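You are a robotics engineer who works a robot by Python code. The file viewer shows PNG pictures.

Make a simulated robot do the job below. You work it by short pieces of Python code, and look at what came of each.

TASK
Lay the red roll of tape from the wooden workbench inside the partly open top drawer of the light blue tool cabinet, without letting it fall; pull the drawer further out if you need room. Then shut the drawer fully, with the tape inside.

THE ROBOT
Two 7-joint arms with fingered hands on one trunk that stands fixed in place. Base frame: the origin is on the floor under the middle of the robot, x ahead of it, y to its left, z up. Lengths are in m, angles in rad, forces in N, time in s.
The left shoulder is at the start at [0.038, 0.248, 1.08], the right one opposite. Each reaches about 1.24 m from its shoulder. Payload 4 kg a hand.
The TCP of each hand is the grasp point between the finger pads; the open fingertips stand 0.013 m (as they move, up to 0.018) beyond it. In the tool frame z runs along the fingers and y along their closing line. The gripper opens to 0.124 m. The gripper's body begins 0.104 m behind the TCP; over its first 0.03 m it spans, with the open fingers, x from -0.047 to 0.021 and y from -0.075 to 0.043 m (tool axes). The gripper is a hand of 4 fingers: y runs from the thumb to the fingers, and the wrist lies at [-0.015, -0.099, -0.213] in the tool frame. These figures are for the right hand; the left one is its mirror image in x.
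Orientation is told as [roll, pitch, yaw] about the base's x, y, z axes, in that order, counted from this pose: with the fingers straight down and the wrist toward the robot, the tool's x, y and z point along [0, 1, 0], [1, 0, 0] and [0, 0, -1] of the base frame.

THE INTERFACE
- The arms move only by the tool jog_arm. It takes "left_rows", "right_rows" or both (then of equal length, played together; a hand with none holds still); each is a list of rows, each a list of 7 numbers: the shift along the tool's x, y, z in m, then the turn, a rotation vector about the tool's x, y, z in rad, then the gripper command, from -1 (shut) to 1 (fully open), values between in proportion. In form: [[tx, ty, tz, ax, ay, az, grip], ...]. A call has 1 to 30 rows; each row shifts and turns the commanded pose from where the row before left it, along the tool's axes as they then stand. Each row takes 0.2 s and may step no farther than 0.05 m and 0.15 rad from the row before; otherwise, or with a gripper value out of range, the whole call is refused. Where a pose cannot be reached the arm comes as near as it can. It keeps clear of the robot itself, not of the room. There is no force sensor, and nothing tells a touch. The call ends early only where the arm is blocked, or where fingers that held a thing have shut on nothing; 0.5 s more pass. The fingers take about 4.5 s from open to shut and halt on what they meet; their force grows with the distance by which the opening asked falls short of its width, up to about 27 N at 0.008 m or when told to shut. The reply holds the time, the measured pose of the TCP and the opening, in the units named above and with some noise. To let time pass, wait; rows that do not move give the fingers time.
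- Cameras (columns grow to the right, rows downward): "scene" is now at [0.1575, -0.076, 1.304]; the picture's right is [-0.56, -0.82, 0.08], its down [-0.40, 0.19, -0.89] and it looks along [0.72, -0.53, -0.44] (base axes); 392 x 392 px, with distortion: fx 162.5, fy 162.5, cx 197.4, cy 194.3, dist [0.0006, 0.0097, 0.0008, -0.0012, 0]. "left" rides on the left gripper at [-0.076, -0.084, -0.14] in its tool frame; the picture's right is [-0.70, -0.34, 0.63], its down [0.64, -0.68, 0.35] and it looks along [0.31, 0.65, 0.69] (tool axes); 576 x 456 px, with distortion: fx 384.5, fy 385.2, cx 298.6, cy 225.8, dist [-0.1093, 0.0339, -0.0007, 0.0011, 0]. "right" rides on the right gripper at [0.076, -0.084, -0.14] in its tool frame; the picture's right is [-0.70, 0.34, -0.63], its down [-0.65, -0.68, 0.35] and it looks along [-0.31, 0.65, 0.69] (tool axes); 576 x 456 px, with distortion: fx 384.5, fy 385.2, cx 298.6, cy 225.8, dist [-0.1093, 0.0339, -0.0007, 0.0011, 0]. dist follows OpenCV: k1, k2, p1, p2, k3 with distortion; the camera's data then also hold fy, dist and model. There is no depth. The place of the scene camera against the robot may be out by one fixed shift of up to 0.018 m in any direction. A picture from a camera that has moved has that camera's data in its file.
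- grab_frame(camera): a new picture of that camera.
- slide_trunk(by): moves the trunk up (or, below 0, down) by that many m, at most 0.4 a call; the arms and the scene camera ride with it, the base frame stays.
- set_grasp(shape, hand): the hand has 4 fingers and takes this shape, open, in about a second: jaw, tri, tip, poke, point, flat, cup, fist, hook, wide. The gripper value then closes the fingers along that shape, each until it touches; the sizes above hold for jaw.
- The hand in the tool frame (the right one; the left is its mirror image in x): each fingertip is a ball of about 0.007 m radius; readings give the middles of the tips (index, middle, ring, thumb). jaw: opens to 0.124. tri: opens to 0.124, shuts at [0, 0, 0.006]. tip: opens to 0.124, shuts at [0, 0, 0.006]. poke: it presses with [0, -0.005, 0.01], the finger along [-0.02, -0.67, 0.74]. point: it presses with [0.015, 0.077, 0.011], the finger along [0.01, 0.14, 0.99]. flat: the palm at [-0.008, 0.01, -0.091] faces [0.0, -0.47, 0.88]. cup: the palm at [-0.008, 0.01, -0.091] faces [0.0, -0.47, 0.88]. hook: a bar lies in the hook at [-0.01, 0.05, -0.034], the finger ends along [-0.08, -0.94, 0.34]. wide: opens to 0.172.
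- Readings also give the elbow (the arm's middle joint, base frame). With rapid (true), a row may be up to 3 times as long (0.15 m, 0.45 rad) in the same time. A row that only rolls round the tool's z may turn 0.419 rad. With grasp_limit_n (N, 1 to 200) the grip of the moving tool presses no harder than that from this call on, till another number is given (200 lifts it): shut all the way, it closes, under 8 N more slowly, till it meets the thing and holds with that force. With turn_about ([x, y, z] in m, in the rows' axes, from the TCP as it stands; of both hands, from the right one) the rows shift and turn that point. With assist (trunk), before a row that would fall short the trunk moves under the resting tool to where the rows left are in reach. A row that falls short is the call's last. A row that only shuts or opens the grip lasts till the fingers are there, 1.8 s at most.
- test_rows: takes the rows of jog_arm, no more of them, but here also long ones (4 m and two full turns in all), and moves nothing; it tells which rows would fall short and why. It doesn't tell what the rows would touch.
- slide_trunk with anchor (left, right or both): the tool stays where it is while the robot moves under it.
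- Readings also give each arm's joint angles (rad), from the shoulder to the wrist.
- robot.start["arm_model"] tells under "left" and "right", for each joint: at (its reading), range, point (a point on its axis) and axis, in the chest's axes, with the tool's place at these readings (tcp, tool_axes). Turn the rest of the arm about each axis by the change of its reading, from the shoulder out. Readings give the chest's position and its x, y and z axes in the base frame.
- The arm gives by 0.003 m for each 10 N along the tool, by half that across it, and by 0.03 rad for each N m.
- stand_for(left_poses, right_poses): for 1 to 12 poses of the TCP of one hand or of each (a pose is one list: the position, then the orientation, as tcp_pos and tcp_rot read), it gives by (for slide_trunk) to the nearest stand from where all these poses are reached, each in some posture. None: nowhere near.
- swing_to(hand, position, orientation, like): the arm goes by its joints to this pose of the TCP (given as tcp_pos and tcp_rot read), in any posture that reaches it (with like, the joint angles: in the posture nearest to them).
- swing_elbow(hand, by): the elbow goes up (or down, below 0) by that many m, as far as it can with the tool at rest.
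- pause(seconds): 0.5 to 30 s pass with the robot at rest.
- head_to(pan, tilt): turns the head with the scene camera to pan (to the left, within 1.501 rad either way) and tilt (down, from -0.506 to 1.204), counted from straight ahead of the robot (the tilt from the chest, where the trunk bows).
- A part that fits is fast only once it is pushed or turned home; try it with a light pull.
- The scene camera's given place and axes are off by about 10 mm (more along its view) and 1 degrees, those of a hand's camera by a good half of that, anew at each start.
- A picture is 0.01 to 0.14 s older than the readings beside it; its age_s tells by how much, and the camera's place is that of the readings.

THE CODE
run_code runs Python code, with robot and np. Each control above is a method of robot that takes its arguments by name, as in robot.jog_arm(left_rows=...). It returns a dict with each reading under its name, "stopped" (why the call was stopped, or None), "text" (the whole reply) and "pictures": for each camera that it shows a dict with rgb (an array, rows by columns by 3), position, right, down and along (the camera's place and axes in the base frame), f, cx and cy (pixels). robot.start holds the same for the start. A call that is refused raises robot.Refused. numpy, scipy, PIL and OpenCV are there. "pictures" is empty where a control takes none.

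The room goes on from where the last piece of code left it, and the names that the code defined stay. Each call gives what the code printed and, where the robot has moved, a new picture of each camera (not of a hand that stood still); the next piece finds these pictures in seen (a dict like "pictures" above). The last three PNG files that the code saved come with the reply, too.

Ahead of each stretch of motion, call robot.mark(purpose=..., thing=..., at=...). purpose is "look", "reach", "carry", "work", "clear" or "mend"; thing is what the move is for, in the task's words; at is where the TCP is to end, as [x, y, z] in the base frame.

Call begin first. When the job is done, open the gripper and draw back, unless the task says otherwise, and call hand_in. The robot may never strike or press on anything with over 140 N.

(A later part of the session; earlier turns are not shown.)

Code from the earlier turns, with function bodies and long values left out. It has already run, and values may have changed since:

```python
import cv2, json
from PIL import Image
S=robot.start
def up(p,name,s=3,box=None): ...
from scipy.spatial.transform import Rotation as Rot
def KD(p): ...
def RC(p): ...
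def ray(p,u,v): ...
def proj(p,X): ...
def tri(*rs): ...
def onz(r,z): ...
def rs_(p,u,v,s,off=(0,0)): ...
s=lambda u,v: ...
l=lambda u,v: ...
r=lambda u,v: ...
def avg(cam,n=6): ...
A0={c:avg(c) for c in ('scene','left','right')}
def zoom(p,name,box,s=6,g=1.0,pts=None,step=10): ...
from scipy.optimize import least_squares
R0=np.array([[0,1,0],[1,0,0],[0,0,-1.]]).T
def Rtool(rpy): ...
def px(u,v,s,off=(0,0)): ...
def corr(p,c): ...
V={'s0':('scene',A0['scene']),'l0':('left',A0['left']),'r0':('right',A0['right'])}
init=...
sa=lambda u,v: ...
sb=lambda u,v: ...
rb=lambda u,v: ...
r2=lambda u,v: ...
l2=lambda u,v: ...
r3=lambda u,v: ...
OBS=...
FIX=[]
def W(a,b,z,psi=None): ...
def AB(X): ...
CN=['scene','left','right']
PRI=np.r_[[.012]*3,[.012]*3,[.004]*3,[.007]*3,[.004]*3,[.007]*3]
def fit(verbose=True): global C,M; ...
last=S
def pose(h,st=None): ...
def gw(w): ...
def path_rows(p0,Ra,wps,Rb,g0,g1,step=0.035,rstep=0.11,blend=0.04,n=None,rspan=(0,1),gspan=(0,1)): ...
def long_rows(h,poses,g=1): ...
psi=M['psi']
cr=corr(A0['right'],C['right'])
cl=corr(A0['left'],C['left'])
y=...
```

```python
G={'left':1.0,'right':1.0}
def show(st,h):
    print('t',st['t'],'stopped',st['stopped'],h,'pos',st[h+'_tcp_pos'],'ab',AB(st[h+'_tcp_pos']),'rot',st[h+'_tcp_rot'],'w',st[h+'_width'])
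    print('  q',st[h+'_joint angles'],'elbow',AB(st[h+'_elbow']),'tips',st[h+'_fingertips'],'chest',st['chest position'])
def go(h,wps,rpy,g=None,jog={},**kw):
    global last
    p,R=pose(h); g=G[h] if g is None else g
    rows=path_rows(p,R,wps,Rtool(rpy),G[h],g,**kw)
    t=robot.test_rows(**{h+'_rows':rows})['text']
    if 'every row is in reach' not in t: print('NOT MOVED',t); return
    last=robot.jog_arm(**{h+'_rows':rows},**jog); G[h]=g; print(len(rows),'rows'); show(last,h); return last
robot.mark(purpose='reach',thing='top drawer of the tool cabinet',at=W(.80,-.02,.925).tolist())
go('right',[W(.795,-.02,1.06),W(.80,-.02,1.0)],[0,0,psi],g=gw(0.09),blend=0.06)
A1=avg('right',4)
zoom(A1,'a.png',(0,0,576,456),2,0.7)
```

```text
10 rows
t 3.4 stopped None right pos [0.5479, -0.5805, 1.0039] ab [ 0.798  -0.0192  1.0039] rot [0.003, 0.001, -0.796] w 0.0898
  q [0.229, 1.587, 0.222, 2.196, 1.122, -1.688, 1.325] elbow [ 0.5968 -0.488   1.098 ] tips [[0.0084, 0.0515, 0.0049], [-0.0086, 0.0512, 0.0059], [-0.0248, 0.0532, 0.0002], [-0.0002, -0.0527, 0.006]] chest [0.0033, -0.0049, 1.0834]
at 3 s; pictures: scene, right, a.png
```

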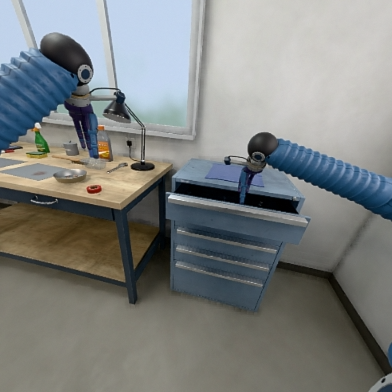

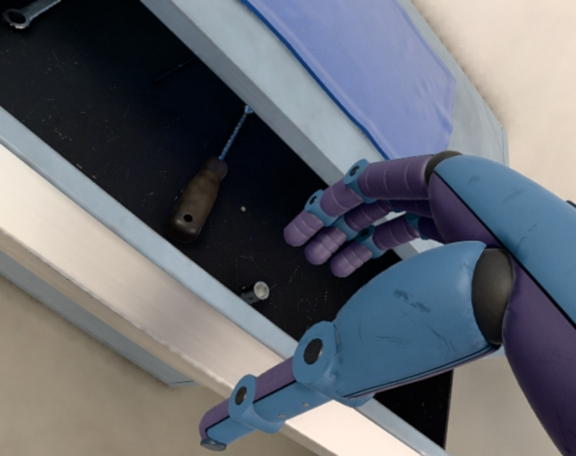

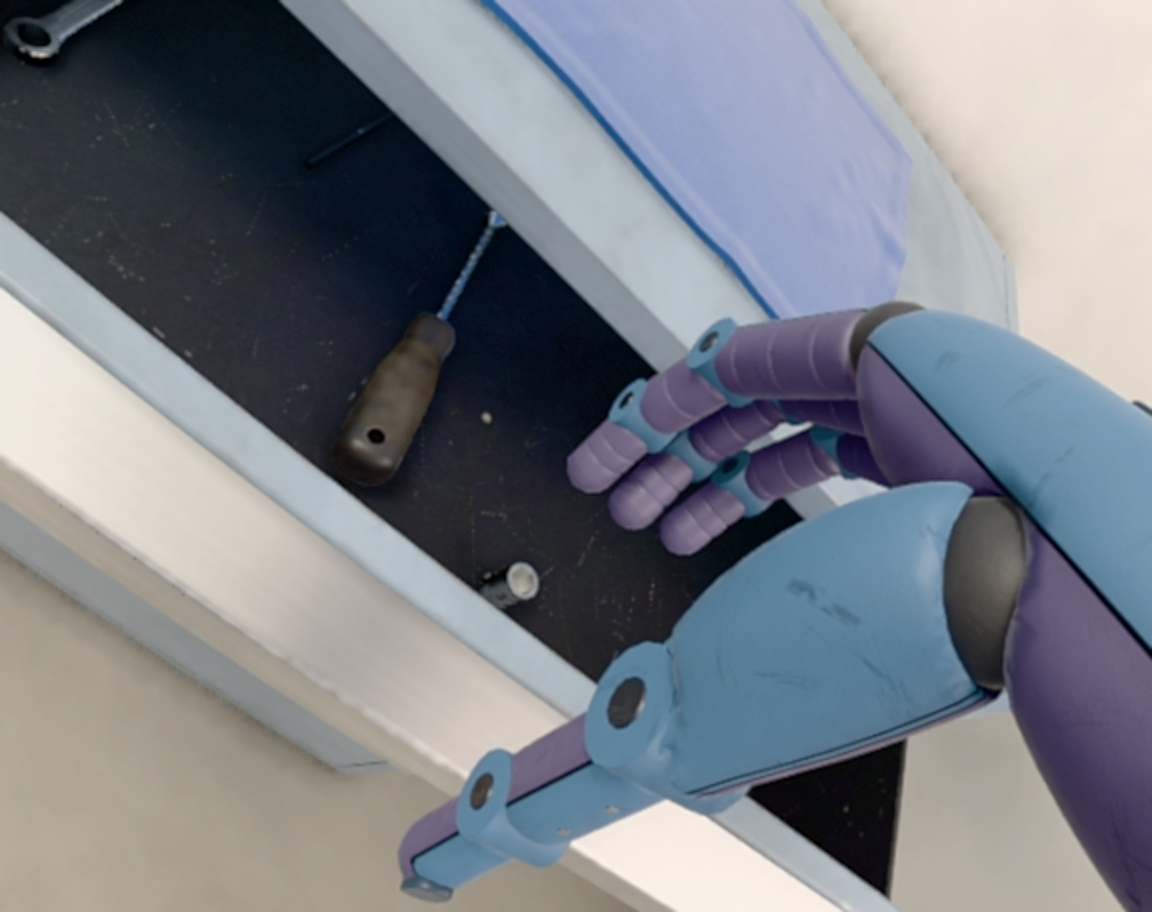

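```python
V['r1']=('right',A1)
q2=lambda u,v:('r1',px(u,v,2))
init.update(f1a=0.96,f1b=-0.02,fz=0.815,f2a=0.97,f2b=0.26,f2z=0.82,f3a=0.92,f3b=0.02,f3z=0.84,czl=0.945,sb1=-0.3,sz=0.92,sb0=0.3)
OBS+=[(('f1a','f1b','fz'),[r3(596,832),q2(486,417)]),(('f2a','f2b','f2z'),[rb(458,487),q2(34,37)]),(('f3a','f3b','f3z'),[r3(499,753),q2(376,436)]),
(('dai',None,'dz'),[q2(0,211),q2(300,457),q2(590,679),q2(885,895)]),(('ha',None,'hz'),[q2(0,455),q2(300,668),q2(620,884)]),
(('da',None,'hz'),[q2(0,287),q2(540,701)]),(('ha',None,'hz0'),[q2(0,500),q2(380,760)]),
(('ca0',None,'cz'),[q2(345,2),q2(680,346)]),(('ca0',None,'czl'),[q2(280,2),q2(650,367),rb(585,197),r3(752,843)]),
(('ca1','cb1','cz'),[q2(1013,265)]),(('ca0','cb1','cz0'),[q2(341,773)])]
fit()
def line(e,n=60,rng=(-.3,.3)):
    return np.array([W(*[t if x is None else eval(x,{},M) for x in e]) for t in np.linspace(*rng,n)])
c1=corr(A1,C['right'])
L=np.vstack([line(e,rng=(-.3,.13)) for e in (('dai',None,'dz'),('ha',None,'hz'),('ha',None,'hz0'),('ca0',None,'cz'))])
p,R=pose('right')
tips=p+np.array(last['right_fingertips'])@R.T
zoom(A1,'a.png',(0,0,576,456),2,0.7,pts=proj(c1,np.vstack([L,tips])))
S1=avg('scene',4)
zoom(S1,'b.png',(190,130,310,240),8,0.8,pts=proj(corr(S1,C['scene']),tips))
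```

```text
big ('ca0', 'cb0', 'cz0') r0 [-0.087  -2.6154]
  big ('la0', 'lb0', '0') r0 [-0.4247  2.1455]
28.88092238265837 {'scene': array([ 0.0016,  0.0123,  0.0089, -0.006 , -0.015 , -0.0149]), 'left': array([ 0.0016, -0.0007,  0.0036,  0.0005, -0.0118,  0.005 ]), 'right': array([ 0.0029, -0.002 , -0.0063, -0.0094, -0.0021, -0.0034])}
psi=-0.7884(0.005), ta=0.7891(0.005), tb=0.6854(0.007), tz=0.9192(0.005), ba0=0.7281(0.004), ba1=1.4154(0.007), bb=0.5021(0.005), bz=0.8964(0.004), bz0=0.8611(0.004), wa=1.0404(0.007), wb=0.8060(0.008), ca0=0.9564(0.003), ca1=1.4119(0.007), cb0=0.3402(0.006), cb1=-0.3313(0.005), cz=0.9679(0.003), cz0=0.0042(0.011), spa=1.1726(0.005), spb=0.2734(0.005), da=0.8072(0.003), dai=0.8224(0.003), db0=0.3151(0.005), db1=-0.3099(0.005), dz=0.9452(0.003), dz0=0.8014(0.003), ha=0.7732(0.003), hb0=0.2903(0.005), hb1=-0.2865(0.005), hz=0.9429(0.003), hz0=0.9172(0.003), cla=1.0144(0.004), clb=0.1701(0.005), la0=0.7858(0.004), la1=0.8291(0.004), lb0=0.5947(0.006), lb1=0.5536(0.006), f1a=0.9831(0.006), f1b=-0.0268(0.004), fz=0.8142(0.008), f2a=1.0152(0.032), f2b=0.2905(0.025), f2z=0.7603(0.040), f3a=0.9066(0.005), f3b=0.0197(0.004), f3z=0.8460(0.008), czl=0.9469(0.003), sb1=0.1621(0.000), sz=0.2196(0.000), sb0=-0.3501(0.000)
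at 3 s; pictures: a.png, b.png
```

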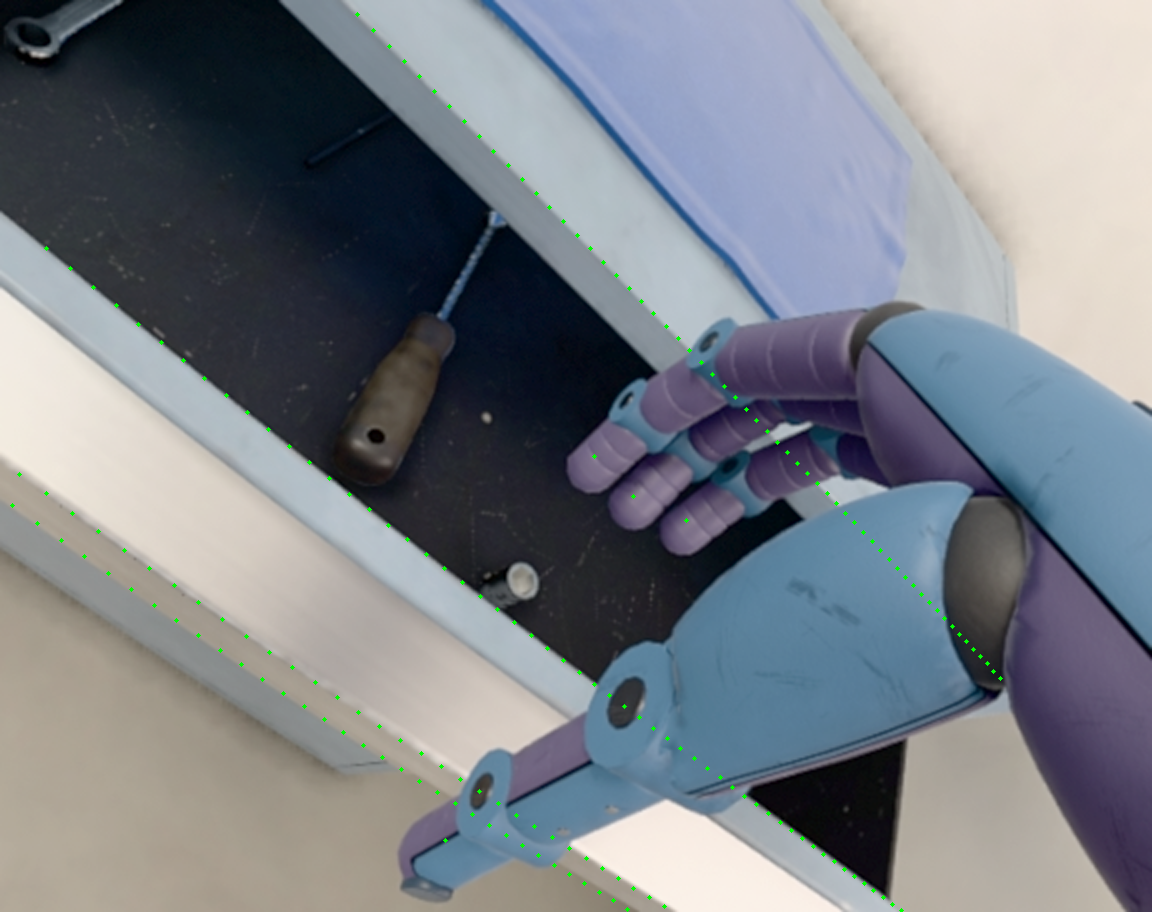

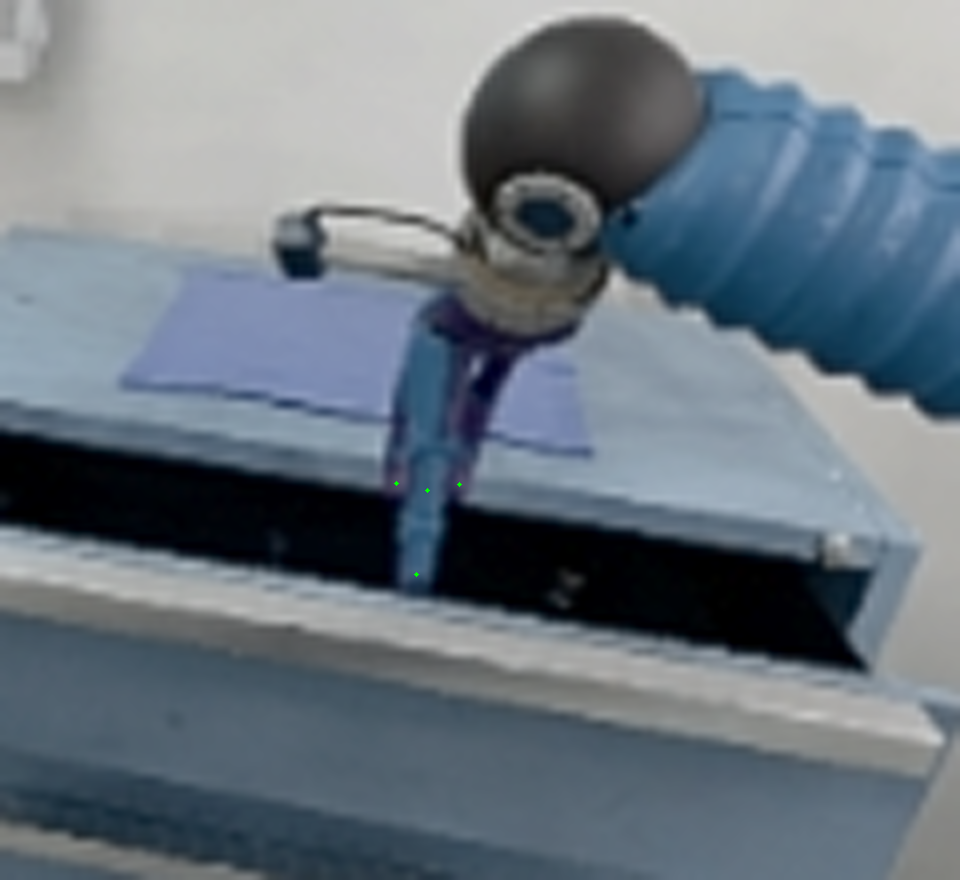

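```python
for k in ('sb1','sz','sb0'): init.pop(k)
psi=M['psi']; y=[0,0,psi]
b0=AB(last['right_tcp_pos'])[1]
t=robot.test_rows(right_rows=long_rows('right',[(W(.798,b0,.932),y),(W(.688,b0,.932),y),(W(.688,b0,1.0),y),(W(.70,-.25,1.1),y)]))['text'];print(t)
if 'every row' in t:
    robot.mark(purpose='reach',thing='top drawer of the tool cabinet',at=W(.798,b0,.932).tolist())
    go('right',[W(.798,b0,.932)],y,g=gw(0.08),step=0.02)
    last=robot.jog_arm(right_rows=[[0,0,0,0,0,0,-1]],grasp_limit_n=15);G['right']=-1;show(last,'right');print(last['text'])
```

```text
every row is in reach
right fingertips at the last pose, as now bent (base frame): [[0.359, -0.705, 1.095], [0.347, -0.717, 1.095], [0.337, -0.729, 1.1], [0.279, -0.636, 1.094]]
6 rows
t 5.1 stopped None right pos [0.5488, -0.5821, 0.9307] ab [ 0.7997 -0.0212  0.9307] rot [0.004, 0.0, -0.786] w 0.0807
  q [0.126, 1.417, 0.265, 2.231, 0.953, -1.719, 1.281] elbow [ 0.5937 -0.4845  1.0106] tips [[0.0081, 0.0462, 0.0043], [-0.0082, 0.0471, 0.0052], [-0.0253, 0.0482, 0.0002], [-0.0009, -0.0486, 0.0038]] chest [0.0024, -0.0047, 1.0843]
t 7.1 stopped None right pos [0.5493, -0.5825, 0.9312] ab [ 0.8004 -0.0211  0.9312] rot [0.004, 0.002, -0.786] w 0.0673
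  q [0.126, 1.417, 0.265, 2.229, 0.955, -1.719, 1.279] elbow [ 0.5937 -0.4845  1.0106] tips [[0.0077, 0.032, 0.0052], [-0.0093, 0.0317, 0.0055], [-0.0251, 0.0321, 0.0003], [0.0001, -0.0404, 0.0071]] chest [0.0026, -0.0048, 1.0841]
t: 7.1
left_tcp_pos: [0.7953, -0.0993, 1.1527]
left_tcp_rot: [0.003, 0.002, 0.0]
left_width: 0.1235
left_shape: jaw
left_fingertips: [[-0.0076, 0.0686, 0.0051], [0.0097, 0.0692, 0.0044], [0.0262, 0.0693, 0.0001], [0.0005, -0.0693, 0.0016]]
left_joint angles: [1.634, 0.094, -0.852, 1.487, 0.721, -1.974, 0.935]
left_elbow: [0.559, 0.2685, 1.066]
right_tcp_pos: [0.5493, -0.5825, 0.9312]
right_tcp_rot: [0.004, 0.002, -0.786]
right_width: 0.0673
right_shape: jaw
right_fingertips: [[0.0077, 0.032, 0.0052], [-0.0093, 0.0317, 0.0055], [-0.0251, 0.0321, 0.0003], [0.0001, -0.0404, 0.0071]]
right_joint angles: [0.126, 1.417, 0.265, 2.229, 0.955, -1.719, 1.279]
right_elbow: [0.075, -0.7626, 1.0106]
right joints allow a turn about the tool's z of: [2.094, -2.967]
trunk travel left (down, up): [-0.242, 0.236]
chest position: [0.0026, -0.0048, 1.0841]
chest axes: [[0.9904, 0.0006, -0.1381], [0.0, 1.0, 0.0044], [0.1381, -0.0043, 0.9904]]
head pan, tilt: [-0.604, 0.342]
at 7 s; pictures: scene, right
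```

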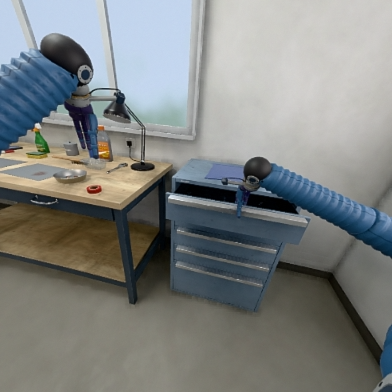

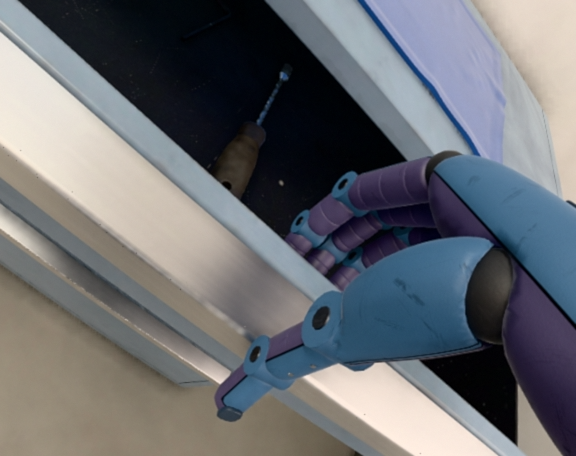

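```python
A2=avg('right',4)
a,b0,z0=AB(last['right_tcp_pos'])
robot.mark(purpose='work',thing='top drawer of the tool cabinet',at=W(a-.11,b0,z0).tolist())
go('right',[W(a-.11,b0,z0)],y,step=0.013)
A3=avg('right',4)
zoom(A2,'a.png',(0,0,576,456),2,0.6);zoom(A3,'b.png',(0,0,576,456),2,0.6)
```

```text
11 rows
t 9.7 stopped None right pos [0.4711, -0.5044, 0.9319] ab [ 0.6898 -0.0215  0.9319] rot [-0.003, 0.001, -0.785] w 0.0673
  q [0.038, 1.386, 0.387, 2.463, 0.993, -1.876, 1.429] elbow [ 0.5867 -0.4923  0.9929] tips [[0.0077, 0.032, 0.0052], [-0.0093, 0.0317, 0.0055], [-0.0251, 0.0321, 0.0003], [0.0007, -0.0399, 0.0069]] chest [0.0032, -0.0055, 1.0821]
at 10 s; pictures: scene, right, a.png, b.png
```

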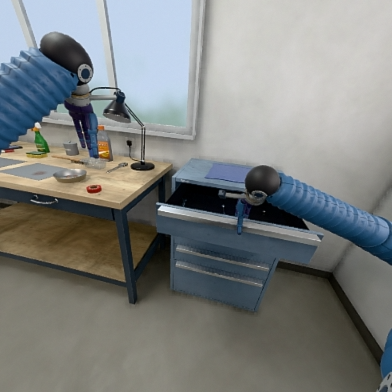

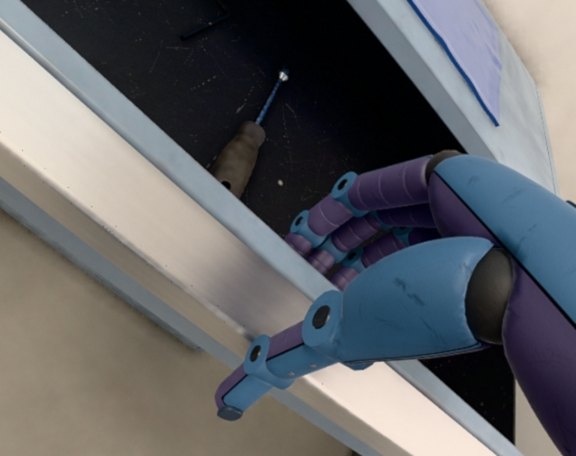

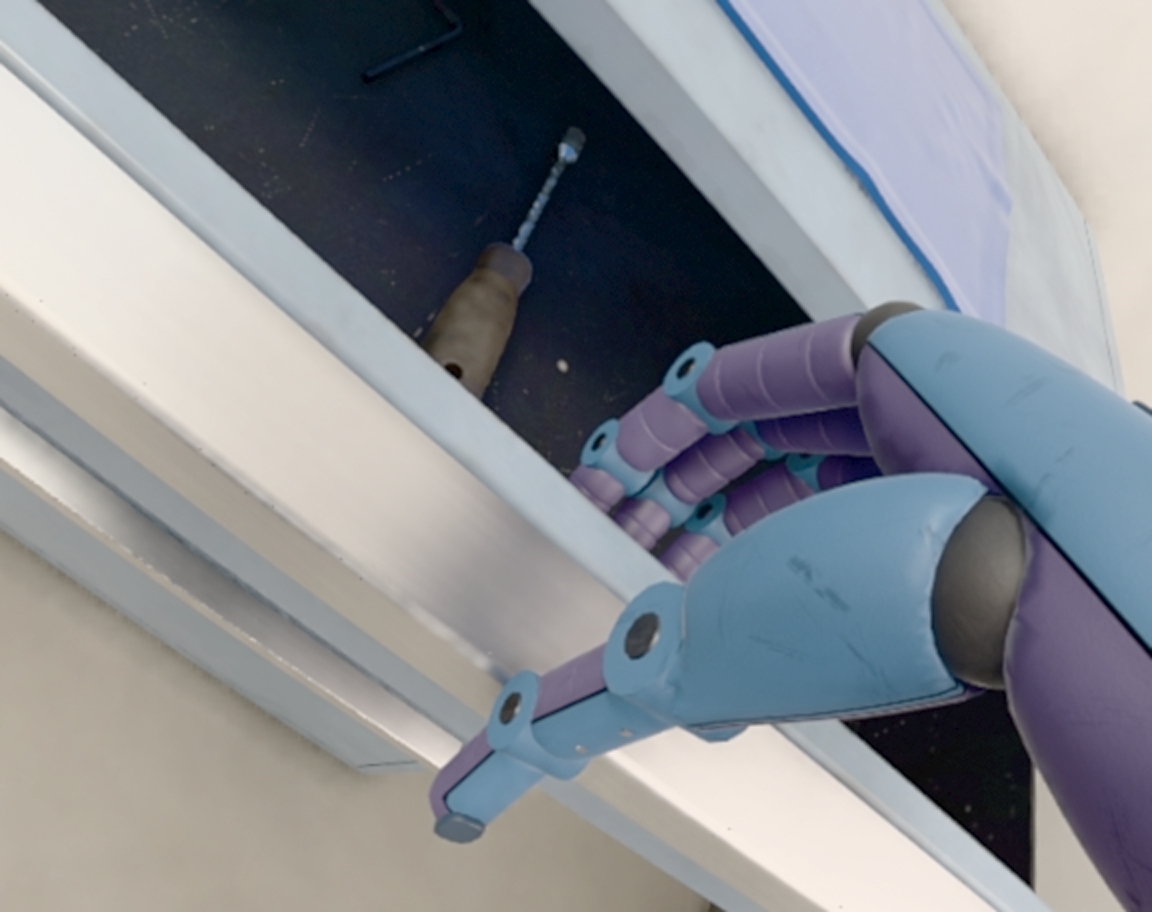

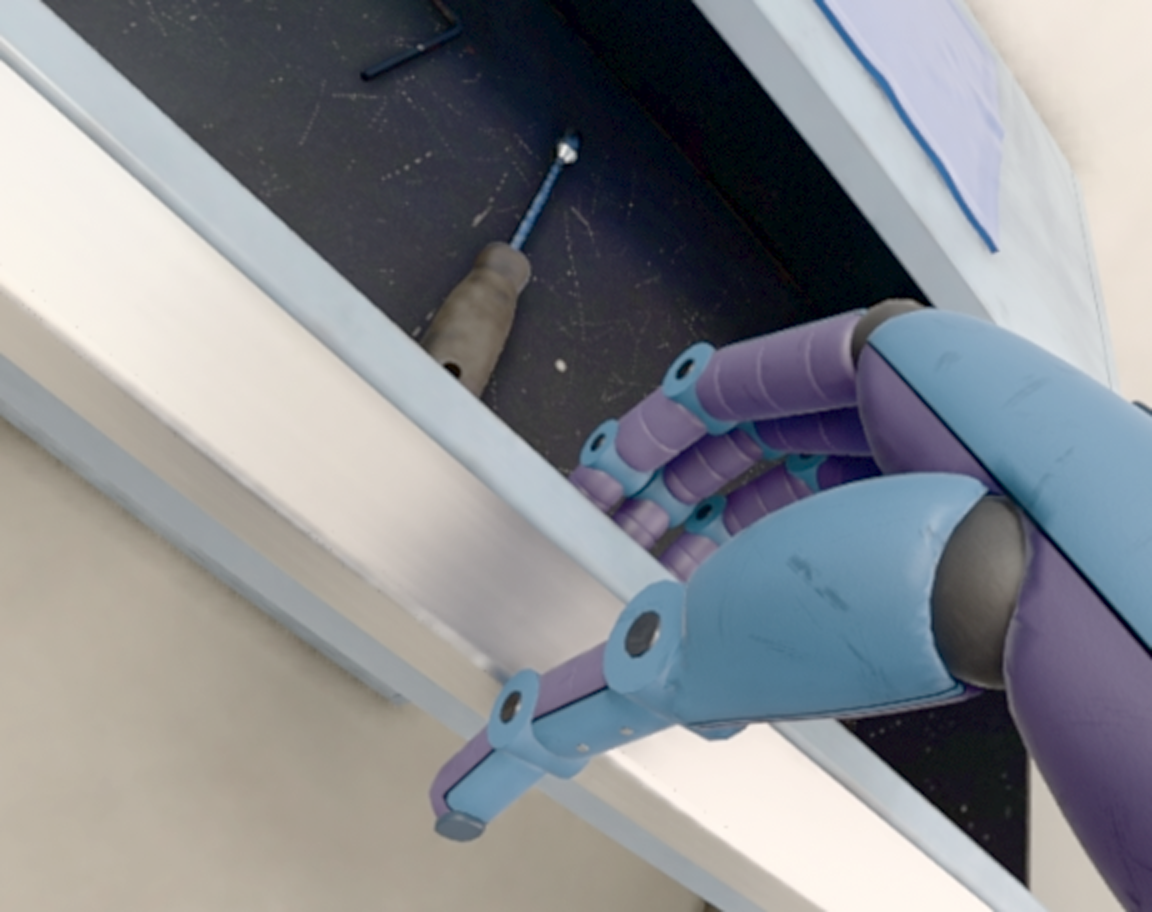

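```python
a,b0,z0=AB(last['right_tcp_pos'])
robot.mark(purpose='clear',thing='top drawer of the tool cabinet',at=W(.71,-.18,1.07).tolist())
last=robot.jog_arm(right_rows=[[0,0,0,0,0,0,gw(0.092)]]);G['right']=gw(0.092);show(last,'right')
if last['right_width']>0.085 and go('right',[W(a,b0,1.03),W(.71,-.18,1.07)],y,blend=0.05):
    T=W(M['ta'],M['tb'],M['tz'])
    robot.mark(purpose='reach',thing='red roll of tape',at=[T[0],T[1],0.913])
    go('left',[T+[-0.02,0,0.13],T+[0,0,0.06]],[0,0,-0.4],g=gw(0.098),blend=0.06)
    B1=avg('left',4); S2=avg('scene',4)
    zoom(B1,'a.png',(0,0,576,456),2,1.0,pts=proj(corr(B1,C['left']),T))
```

```text
t 11.5 stopped None right pos [0.47, -0.5034, 0.9292] ab [ 0.6884 -0.0216  0.9292] rot [-0.004, 0.001, -0.785] w 0.0917
  q [0.037, 1.386, 0.384, 2.466, 0.99, -1.878, 1.433] elbow [ 0.5867 -0.4923  0.9929] tips [[0.0084, 0.0531, 0.0044], [-0.0092, 0.0529, 0.0046], [-0.0253, 0.0543, 0.0005], [0.0, -0.06, 0.0037]] chest [0.0032, -0.0052, 1.082]
10 rows
t 14.3 stopped None right pos [0.3723, -0.6296, 1.072] ab [ 0.709  -0.1798  1.072 ] rot [-0.004, -0.001, -0.787] w 0.0923
  q [-0.482, 1.271, 1.367, 2.349, 1.211, -2.023, 1.019] elbow [ 0.5172 -0.5454  0.9785] tips [[0.0084, 0.0531, 0.0044], [-0.0092, 0.0529, 0.0046], [-0.0253, 0.0543, 0.0005], [0.0005, -0.054, 0.0037]] chest [0.0017, -0.0044, 1.0833]
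12 rows
t 17.9 stopped None left pos [1.0426, -0.0749, 0.9828] ab [0.7882 0.6866 0.9828] rot [-0.002, 0.0, -0.399] w 0.0983
  q [1.642, 0.012, -0.998, 0.731, 0.948, -1.255, 0.225] elbow [0.2362 0.5558 1.0677] tips [[-0.0076, 0.0562, 0.0051], [0.0093, 0.0551, 0.0046], [0.0253, 0.0572, 0.0001], [-0.0001, -0.0577, 0.004]] chest [0.0022, -0.0044, 1.0832]
at 18 s; pictures: scene, right, left, a.png
```

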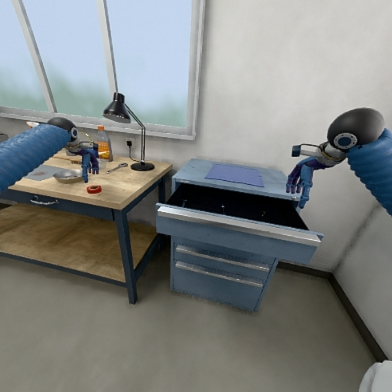

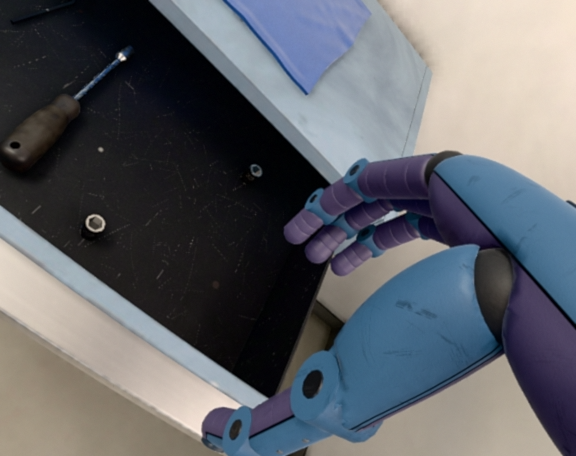

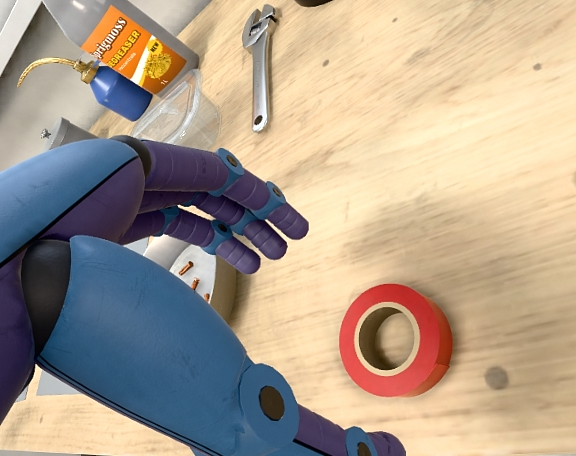

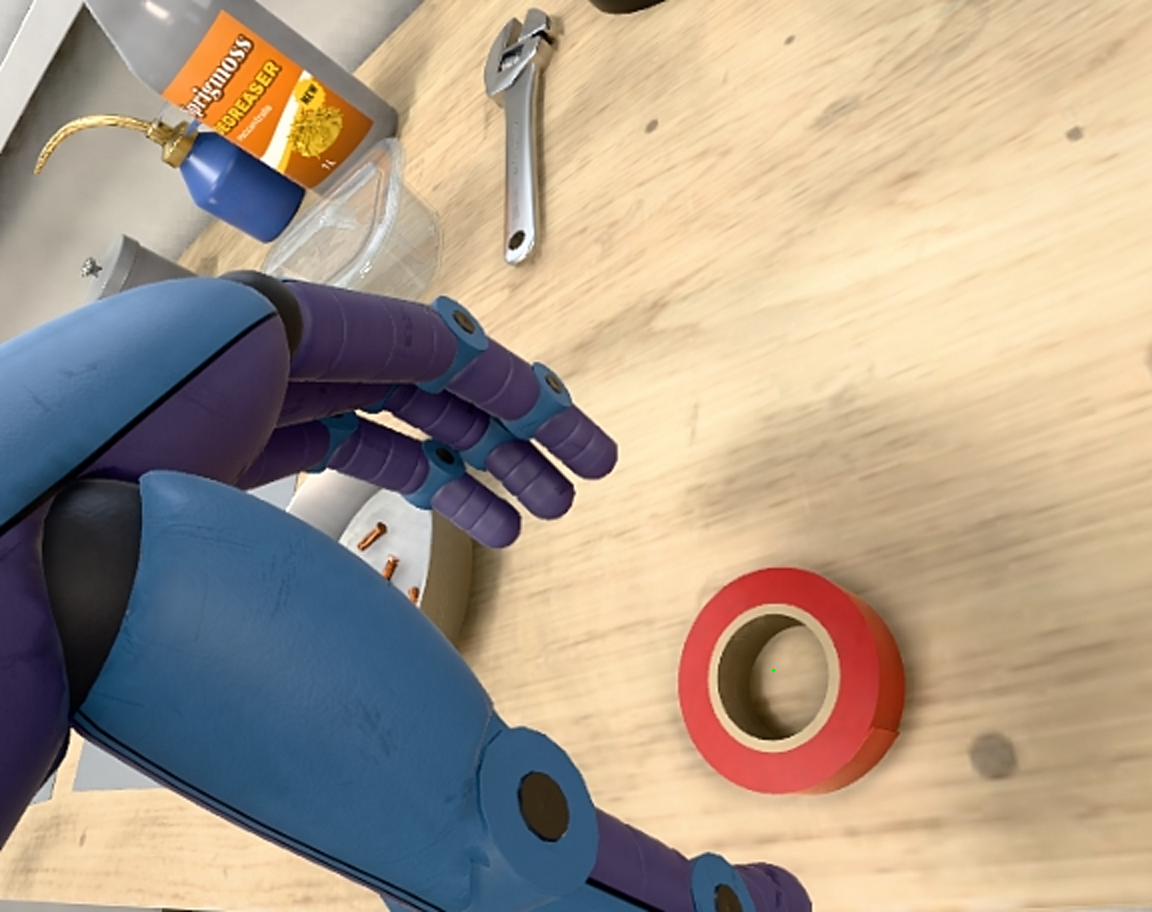

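```python
A4=avg('right',4)
V.update(l1=('left',B1),r2=('right',A2),r3=('right',A3),r4=('right',A4))
o2=lambda k,u,v:(k,px(u,v,2))
init.update(k1a=.77,k1b=.63,k2a=1.0,k2b=.6,k3a=1.1,k3b=.75,k4a=1.15,k4b=.7,pl=0.11,cfa=1.02,cfb=-0.12,f4a=1.0,f4b=0.12)
OBS+=[(('ta','tb','tz'),[o2('l1',774,676)]),(('wa','wb','bz+0.006'),[o2('l1',517,240)]),
(('k1a','k1b','bz'),[o2('l1',993,756),('l0',px(851,741,12,(310,165)))]),(('k2a','k2b','bz'),[o2('l1',1074,133),l2(920,194)]),
(('k3a','k3b','bz'),[o2('l1',651,126),l2(751,94)]),(('k4a','k4b','bz'),[o2('l1',789,40),l2(839,71)]),
(('f1a','f1b','fz'),[o2('r2',562,366)]),(('f1a-pl','f1b','fz'),[o2('r3',560,365),('r4',np.array([100.5,149.5]))]),
(('f3a','f3b','f3z'),[o2('r2',452,372)]),(('f3a-pl','f3b','f3z'),[('r4',np.array([15,144.5]))]),
(('f4a','f4b','fz+0.003'),[q2(310,164),o2('r2',368,77)]),
(('ca0',None,'czl'),[o2('r2',530,2),o2('r2',812,317),o2('r3',694,2),o2('r3',928,302)]),
(('dai',None,'dz'),[o2('r2',38,2),o2('r2',560,473)]),(('dai-pl',None,'dz'),[o2('r3',44,2),o2('r3',560,472)]),
(('cfa','cfb','cz+0.001'),[o2('r3',995,251),('r4',np.array([307,94.])),sb(768,295)])]
fit()
c=corr(B1,C['left'])
im=B1['rgb'].astype(int); m=((im[...,0]-im[...,1]>80)&(im[...,1]<100)).astype(np.uint8); m[:250]=0; m[:,:300]=0
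def tape_fit(c,m,z0):
    cnt=max(cv2.findContours(m,cv2.RETR_EXTERNAL,cv2.CHAIN_APPROX_NONE)[0],key=len)[:,0].astype(float)
    th=np.linspace(0,2*np.pi,120)
    def f(x):
        P=np.vstack([np.c_[x[0]+x[2]*np.cos(th),x[1]+x[2]*np.sin(th),np.full(120,z)] for z in (z0,z0+x[3])])
        h=cv2.convexHull(proj(c,P).astype(np.float32))
        return [cv2.pointPolygonTest(h,(float(u),float(v)),True)-0.5 for u,v in cnt]
    X=onz(ray(c,*cnt.mean(0)),z0+.01)
    return least_squares(f,[X[0],X[1],.031,.02],diff_step=1e-4).x
print('tape',tape_fit(c,m,M['bz']),W(M['ta'],M['tb'],M['tz']))
p,R=pose('left'); tips=p+np.array(last['left_fingertips'])@R.T
zoom(B1,'a.png',(200,150,520,456),3,0.8,pts=np.vstack([proj(c,tips)]))
zoom(S2,'b.png',(50,125,130,205),10,0.8,pts=proj(corr(S2,C['scene']),np.vstack([tips,W(M['ta'],M['tb'],M['tz'])])))
zoom(A4,'c.png',(0,0,576,456),2,0.6)
```

```text
big ('ca0', 'cb0', 'cz0') r0 [ 0.0106 -2.6397]
  big ('la0', 'lb0', '0') r0 [-0.3589  2.1332]
38.65888728976165 {'scene': array([ 0.0014,  0.0124,  0.008 , -0.0057, -0.016 , -0.0159]), 'left': array([ 0.0028,  0.001 ,  0.0074, -0.0013, -0.0121,  0.0029]), 'right': array([ 0.0037, -0.0025, -0.0068, -0.0085, -0.0032, -0.0051])}
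psi=-0.7861(0.004), ta=0.7878(0.003), tb=0.6832(0.005), tz=0.9190(0.004), ba0=0.7271(0.002), ba1=1.4147(0.006), bb=0.5004(0.004), bz=0.8979(0.003), bz0=0.8623(0.003), wa=1.0366(0.003), wb=0.7999(0.005), ca0=0.9567(0.002), ca1=1.4118(0.005), cb0=0.3388(0.004), cb1=-0.3330(0.004), cz=0.9689(0.002), cz0=0.0039(0.007), spa=1.1721(0.004), spb=0.2719(0.004), da=0.8081(0.002), dai=0.8236(0.002), db0=0.3152(0.004), db1=-0.3121(0.004), dz=0.9442(0.002), dz0=0.8003(0.003), ha=0.7740(0.002), hb0=0.2901(0.004), hb1=-0.2885(0.004), hz=0.9425(0.002), hz0=0.9168(0.003), cla=1.0141(0.003), clb=0.1687(0.004), la0=0.7858(0.003), la1=0.8291(0.003), lb0=0.5935(0.005), lb1=0.5524(0.004), f1a=0.9862(0.002), f1b=-0.0279(0.003), fz=0.8110(0.003), f2a=1.0199(0.032), f2b=0.2923(0.025), f2z=0.7555(0.040), f3a=0.9091(0.002), f3b=0.0189(0.003), f3z=0.8430(0.003), czl=0.9477(0.002), k1a=0.7612(0.003), k1b=0.6364(0.004), k2a=0.9325(0.003), k2b=0.5620(0.004), k3a=1.0613(0.003), k3b=0.7135(0.005), k4a=1.0562(0.003), k4b=0.6377(0.004), pl=0.1086(0.001), cfa=1.0156(0.003), cfb=-0.1538(0.003), f4a=1.0358(0.003), f4b=0.1356(0.004)
tape [ 1.0421 -0.074   0.0303  0.0207] [ 1.0401 -0.0747  0.919 ]
at 18 s; pictures: a.png, b.png, c.png
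```

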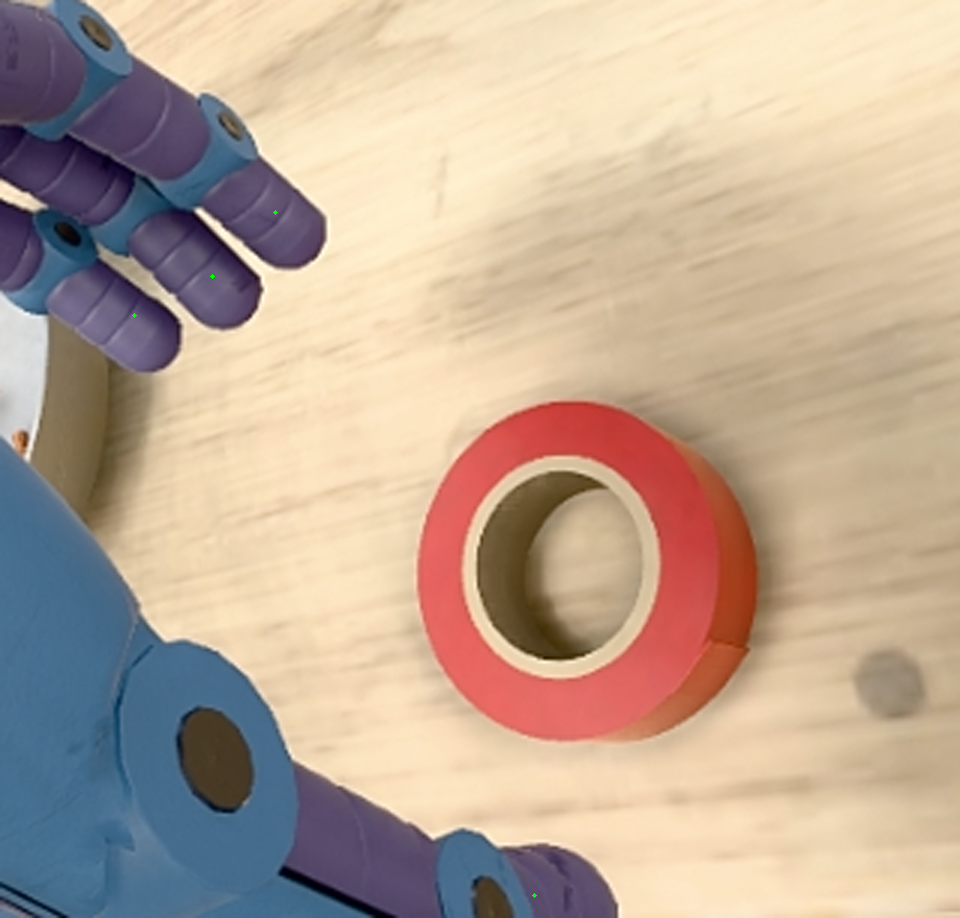

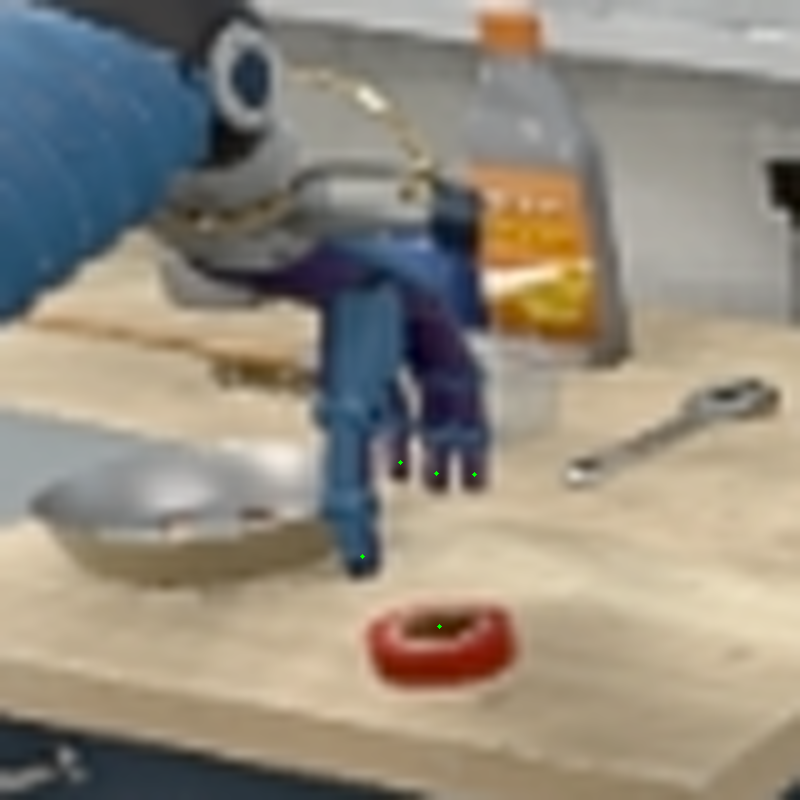

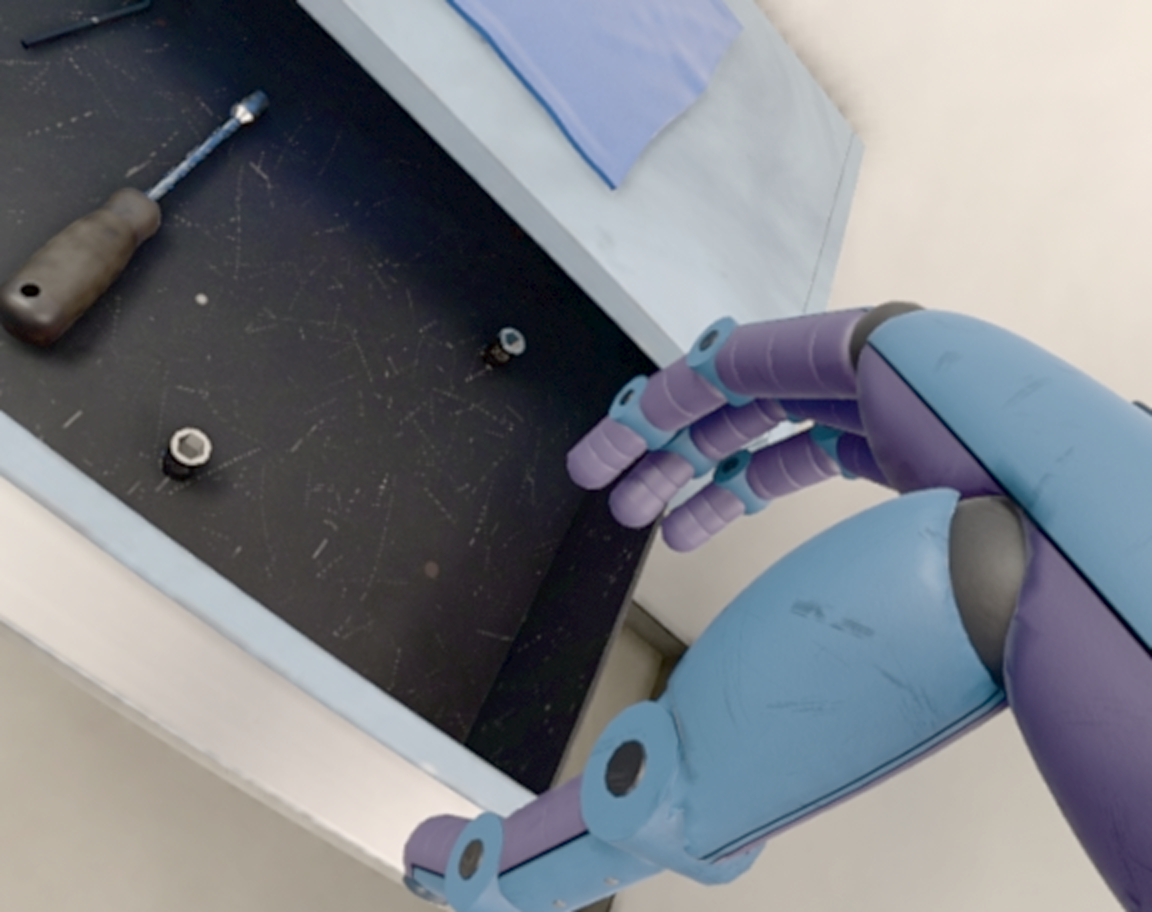

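```python
p,R=pose('left'); print(p,B1['position']-R@np.array([-.076,-.084,-.14]))
robot.mark(purpose='reach',thing='red roll of tape',at=[1.041,-0.0748,0.9155])
go('left',[[1.041,-0.0748,0.9155]],[0,0,-0.4],g=gw(0.084),step=0.018)
B2=avg('left',3)
p,R=pose('left'); print(p,B2['position']-R@np.array([-.076,-.084,-.14]))
zoom(B2,'a.png',(200,150,520,456),3,0.8,pts=proj(corr(B2,C['left']),W(M['ta'],M['tb'],M['tz'])))
zoom(avg('scene',4),'b.png',(50,135,130,215),10,0.8)
```

```text
[ 1.0426 -0.0749  0.9828] [ 1.043  -0.0751  0.9817]
6 rows
t 19.3 stopped None left pos [1.0391, -0.0751, 0.9136] ab [0.7874 0.6822 0.9136] rot [-0.002, 0.002, -0.399] w 0.086
  q [1.569, 0.042, -1.04, 0.789, 0.934, -1.201, 0.26] elbow [0.2222 0.5623 1.0287] tips [[-0.0074, 0.0478, 0.0057], [0.0096, 0.0494, 0.0051], [0.0256, 0.0503, -0.0001], [0.0, -0.0517, 0.0047]] chest [0.0035, -0.0045, 1.0828]
[ 1.0391 -0.0751  0.9136] [ 1.0407 -0.0754  0.9126]
at 19 s; pictures: scene, left, a.png, b.png
```

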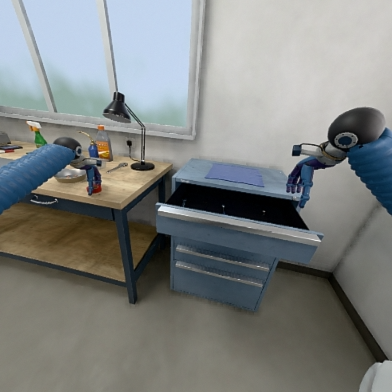

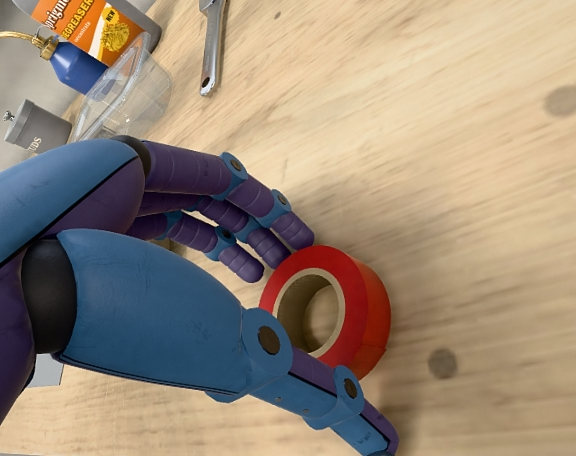

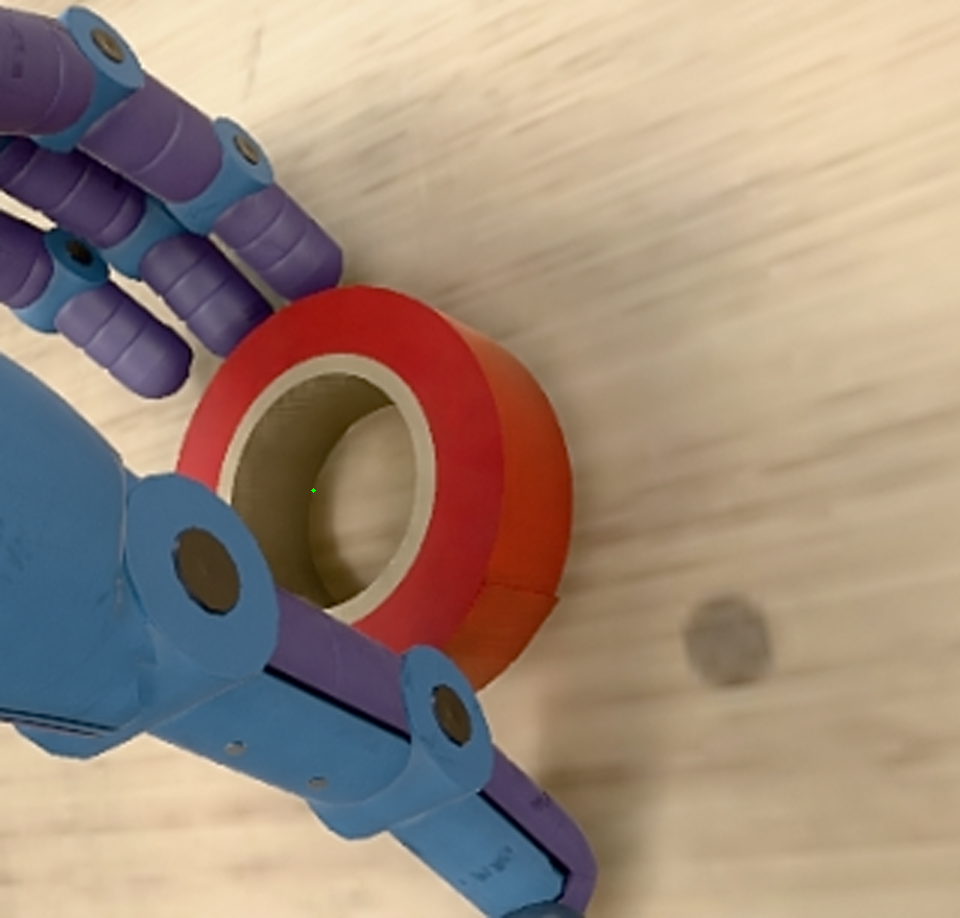

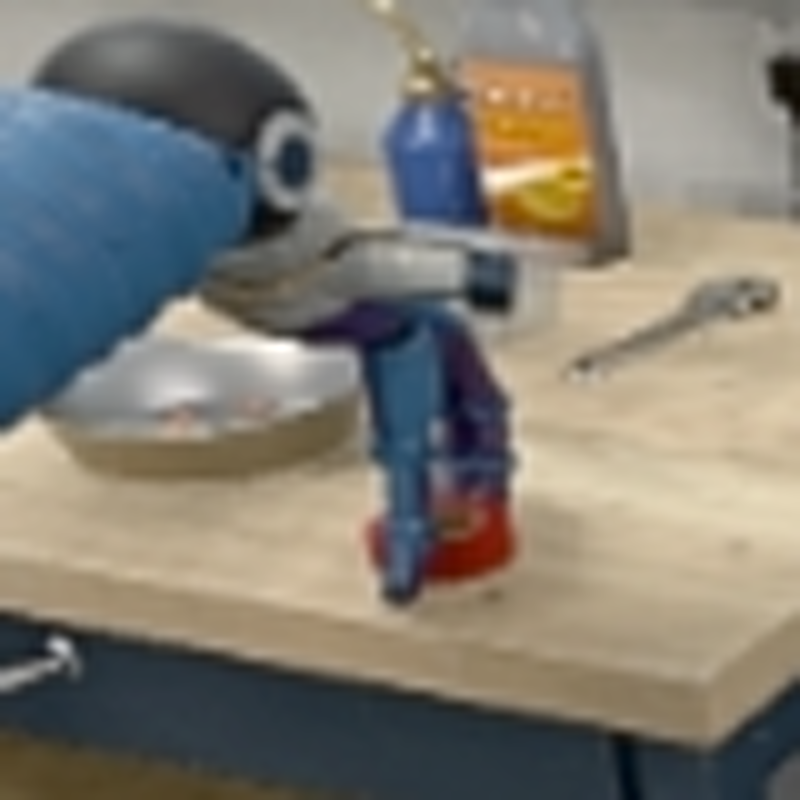

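```python
last=robot.jog_arm(left_rows=[[0,0,0,0,0,0,-1]],grasp_limit_n=12);G['left']=-1;show(last,'left')
B3=avg('left',3); grasp_state=last
p,R=pose('left'); print(p,B3['position']-R@np.array([-.076,-.084,-.14]))
zoom(B3,'a.png',(200,150,520,456),3,0.8)
def fk(h,q,st):
    m=S['arm_model'][h];R=np.eye(3);t=np.zeros(3);pts=[]
    for i in range(7):
        P=np.array(m['point'][i]);ax=np.array(m['axis'][i]);pts.append(R@P+t)
        Ri=Rot.from_rotvec(ax/np.linalg.norm(ax)*(q[i]-m['at'][i])).as_matrix()
        t=t+R@(P-Ri@P);R=R@Ri
    pts.append(R@np.array(m['tcp'])+t);Cx=np.array(st['chest axes']).T
    return np.array(pts)@Cx.T+st['chest position'],Cx@R@np.array(m['tool_axes']).T
print(np.array([AB(x) for x in fk('left',last['left_joint angles'],last)[0]]))
for yw in (-0.5,-0.65):
    yy=[0,0,yw]
    print(robot.test_rows(left_rows=long_rows('left',[(p+[0,0,.1],yy),(W(.838,.15,1.01),yy),(W(.838,.15,.826),yy)],-1))['text'])
```

```text
t 21.1 stopped None left pos [1.0395, -0.0751, 0.9149] ab [0.7877 0.6825 0.9149] rot [-0.002, 0.002, -0.399] w 0.062
  q [1.571, 0.042, -1.04, 0.789, 0.934, -1.201, 0.26] elbow [0.2222 0.5623 1.0287] tips [[-0.0089, 0.0372, 0.0049], [0.0085, 0.038, 0.0047], [0.0248, 0.0315, 0.0006], [0.0012, -0.0397, 0.0057]] chest [0.0034, -0.0045, 1.0828]
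[ 1.0395 -0.0751  0.9149] [ 1.0406 -0.0754  0.9142]
[[-0.0883  0.142   1.0795]
 [-0.1486  0.2023  1.0795]
 [-0.0441  0.3162  1.0586]
 [ 0.2246  0.5625  1.028 ]
 [ 0.3714  0.6159  1.0514]
 [ 0.6837  0.6598  1.1356]
 [ 0.7145  0.6723  1.0918]
 [ 0.7821  0.6832  0.9229]]
every row is in reach
left fingertips at the last pose, as now bent (base frame): [[0.727, -0.512, 0.818], [0.736, -0.497, 0.818], [0.739, -0.481, 0.823], [0.664, -0.467, 0.817]]
every row is in reach
left fingertips at the last pose, as now bent (base frame): [[0.723, -0.516, 0.818], [0.734, -0.503, 0.818], [0.739, -0.487, 0.823], [0.667, -0.462, 0.817]]
at 21 s; pictures: scene, left, a.png
```

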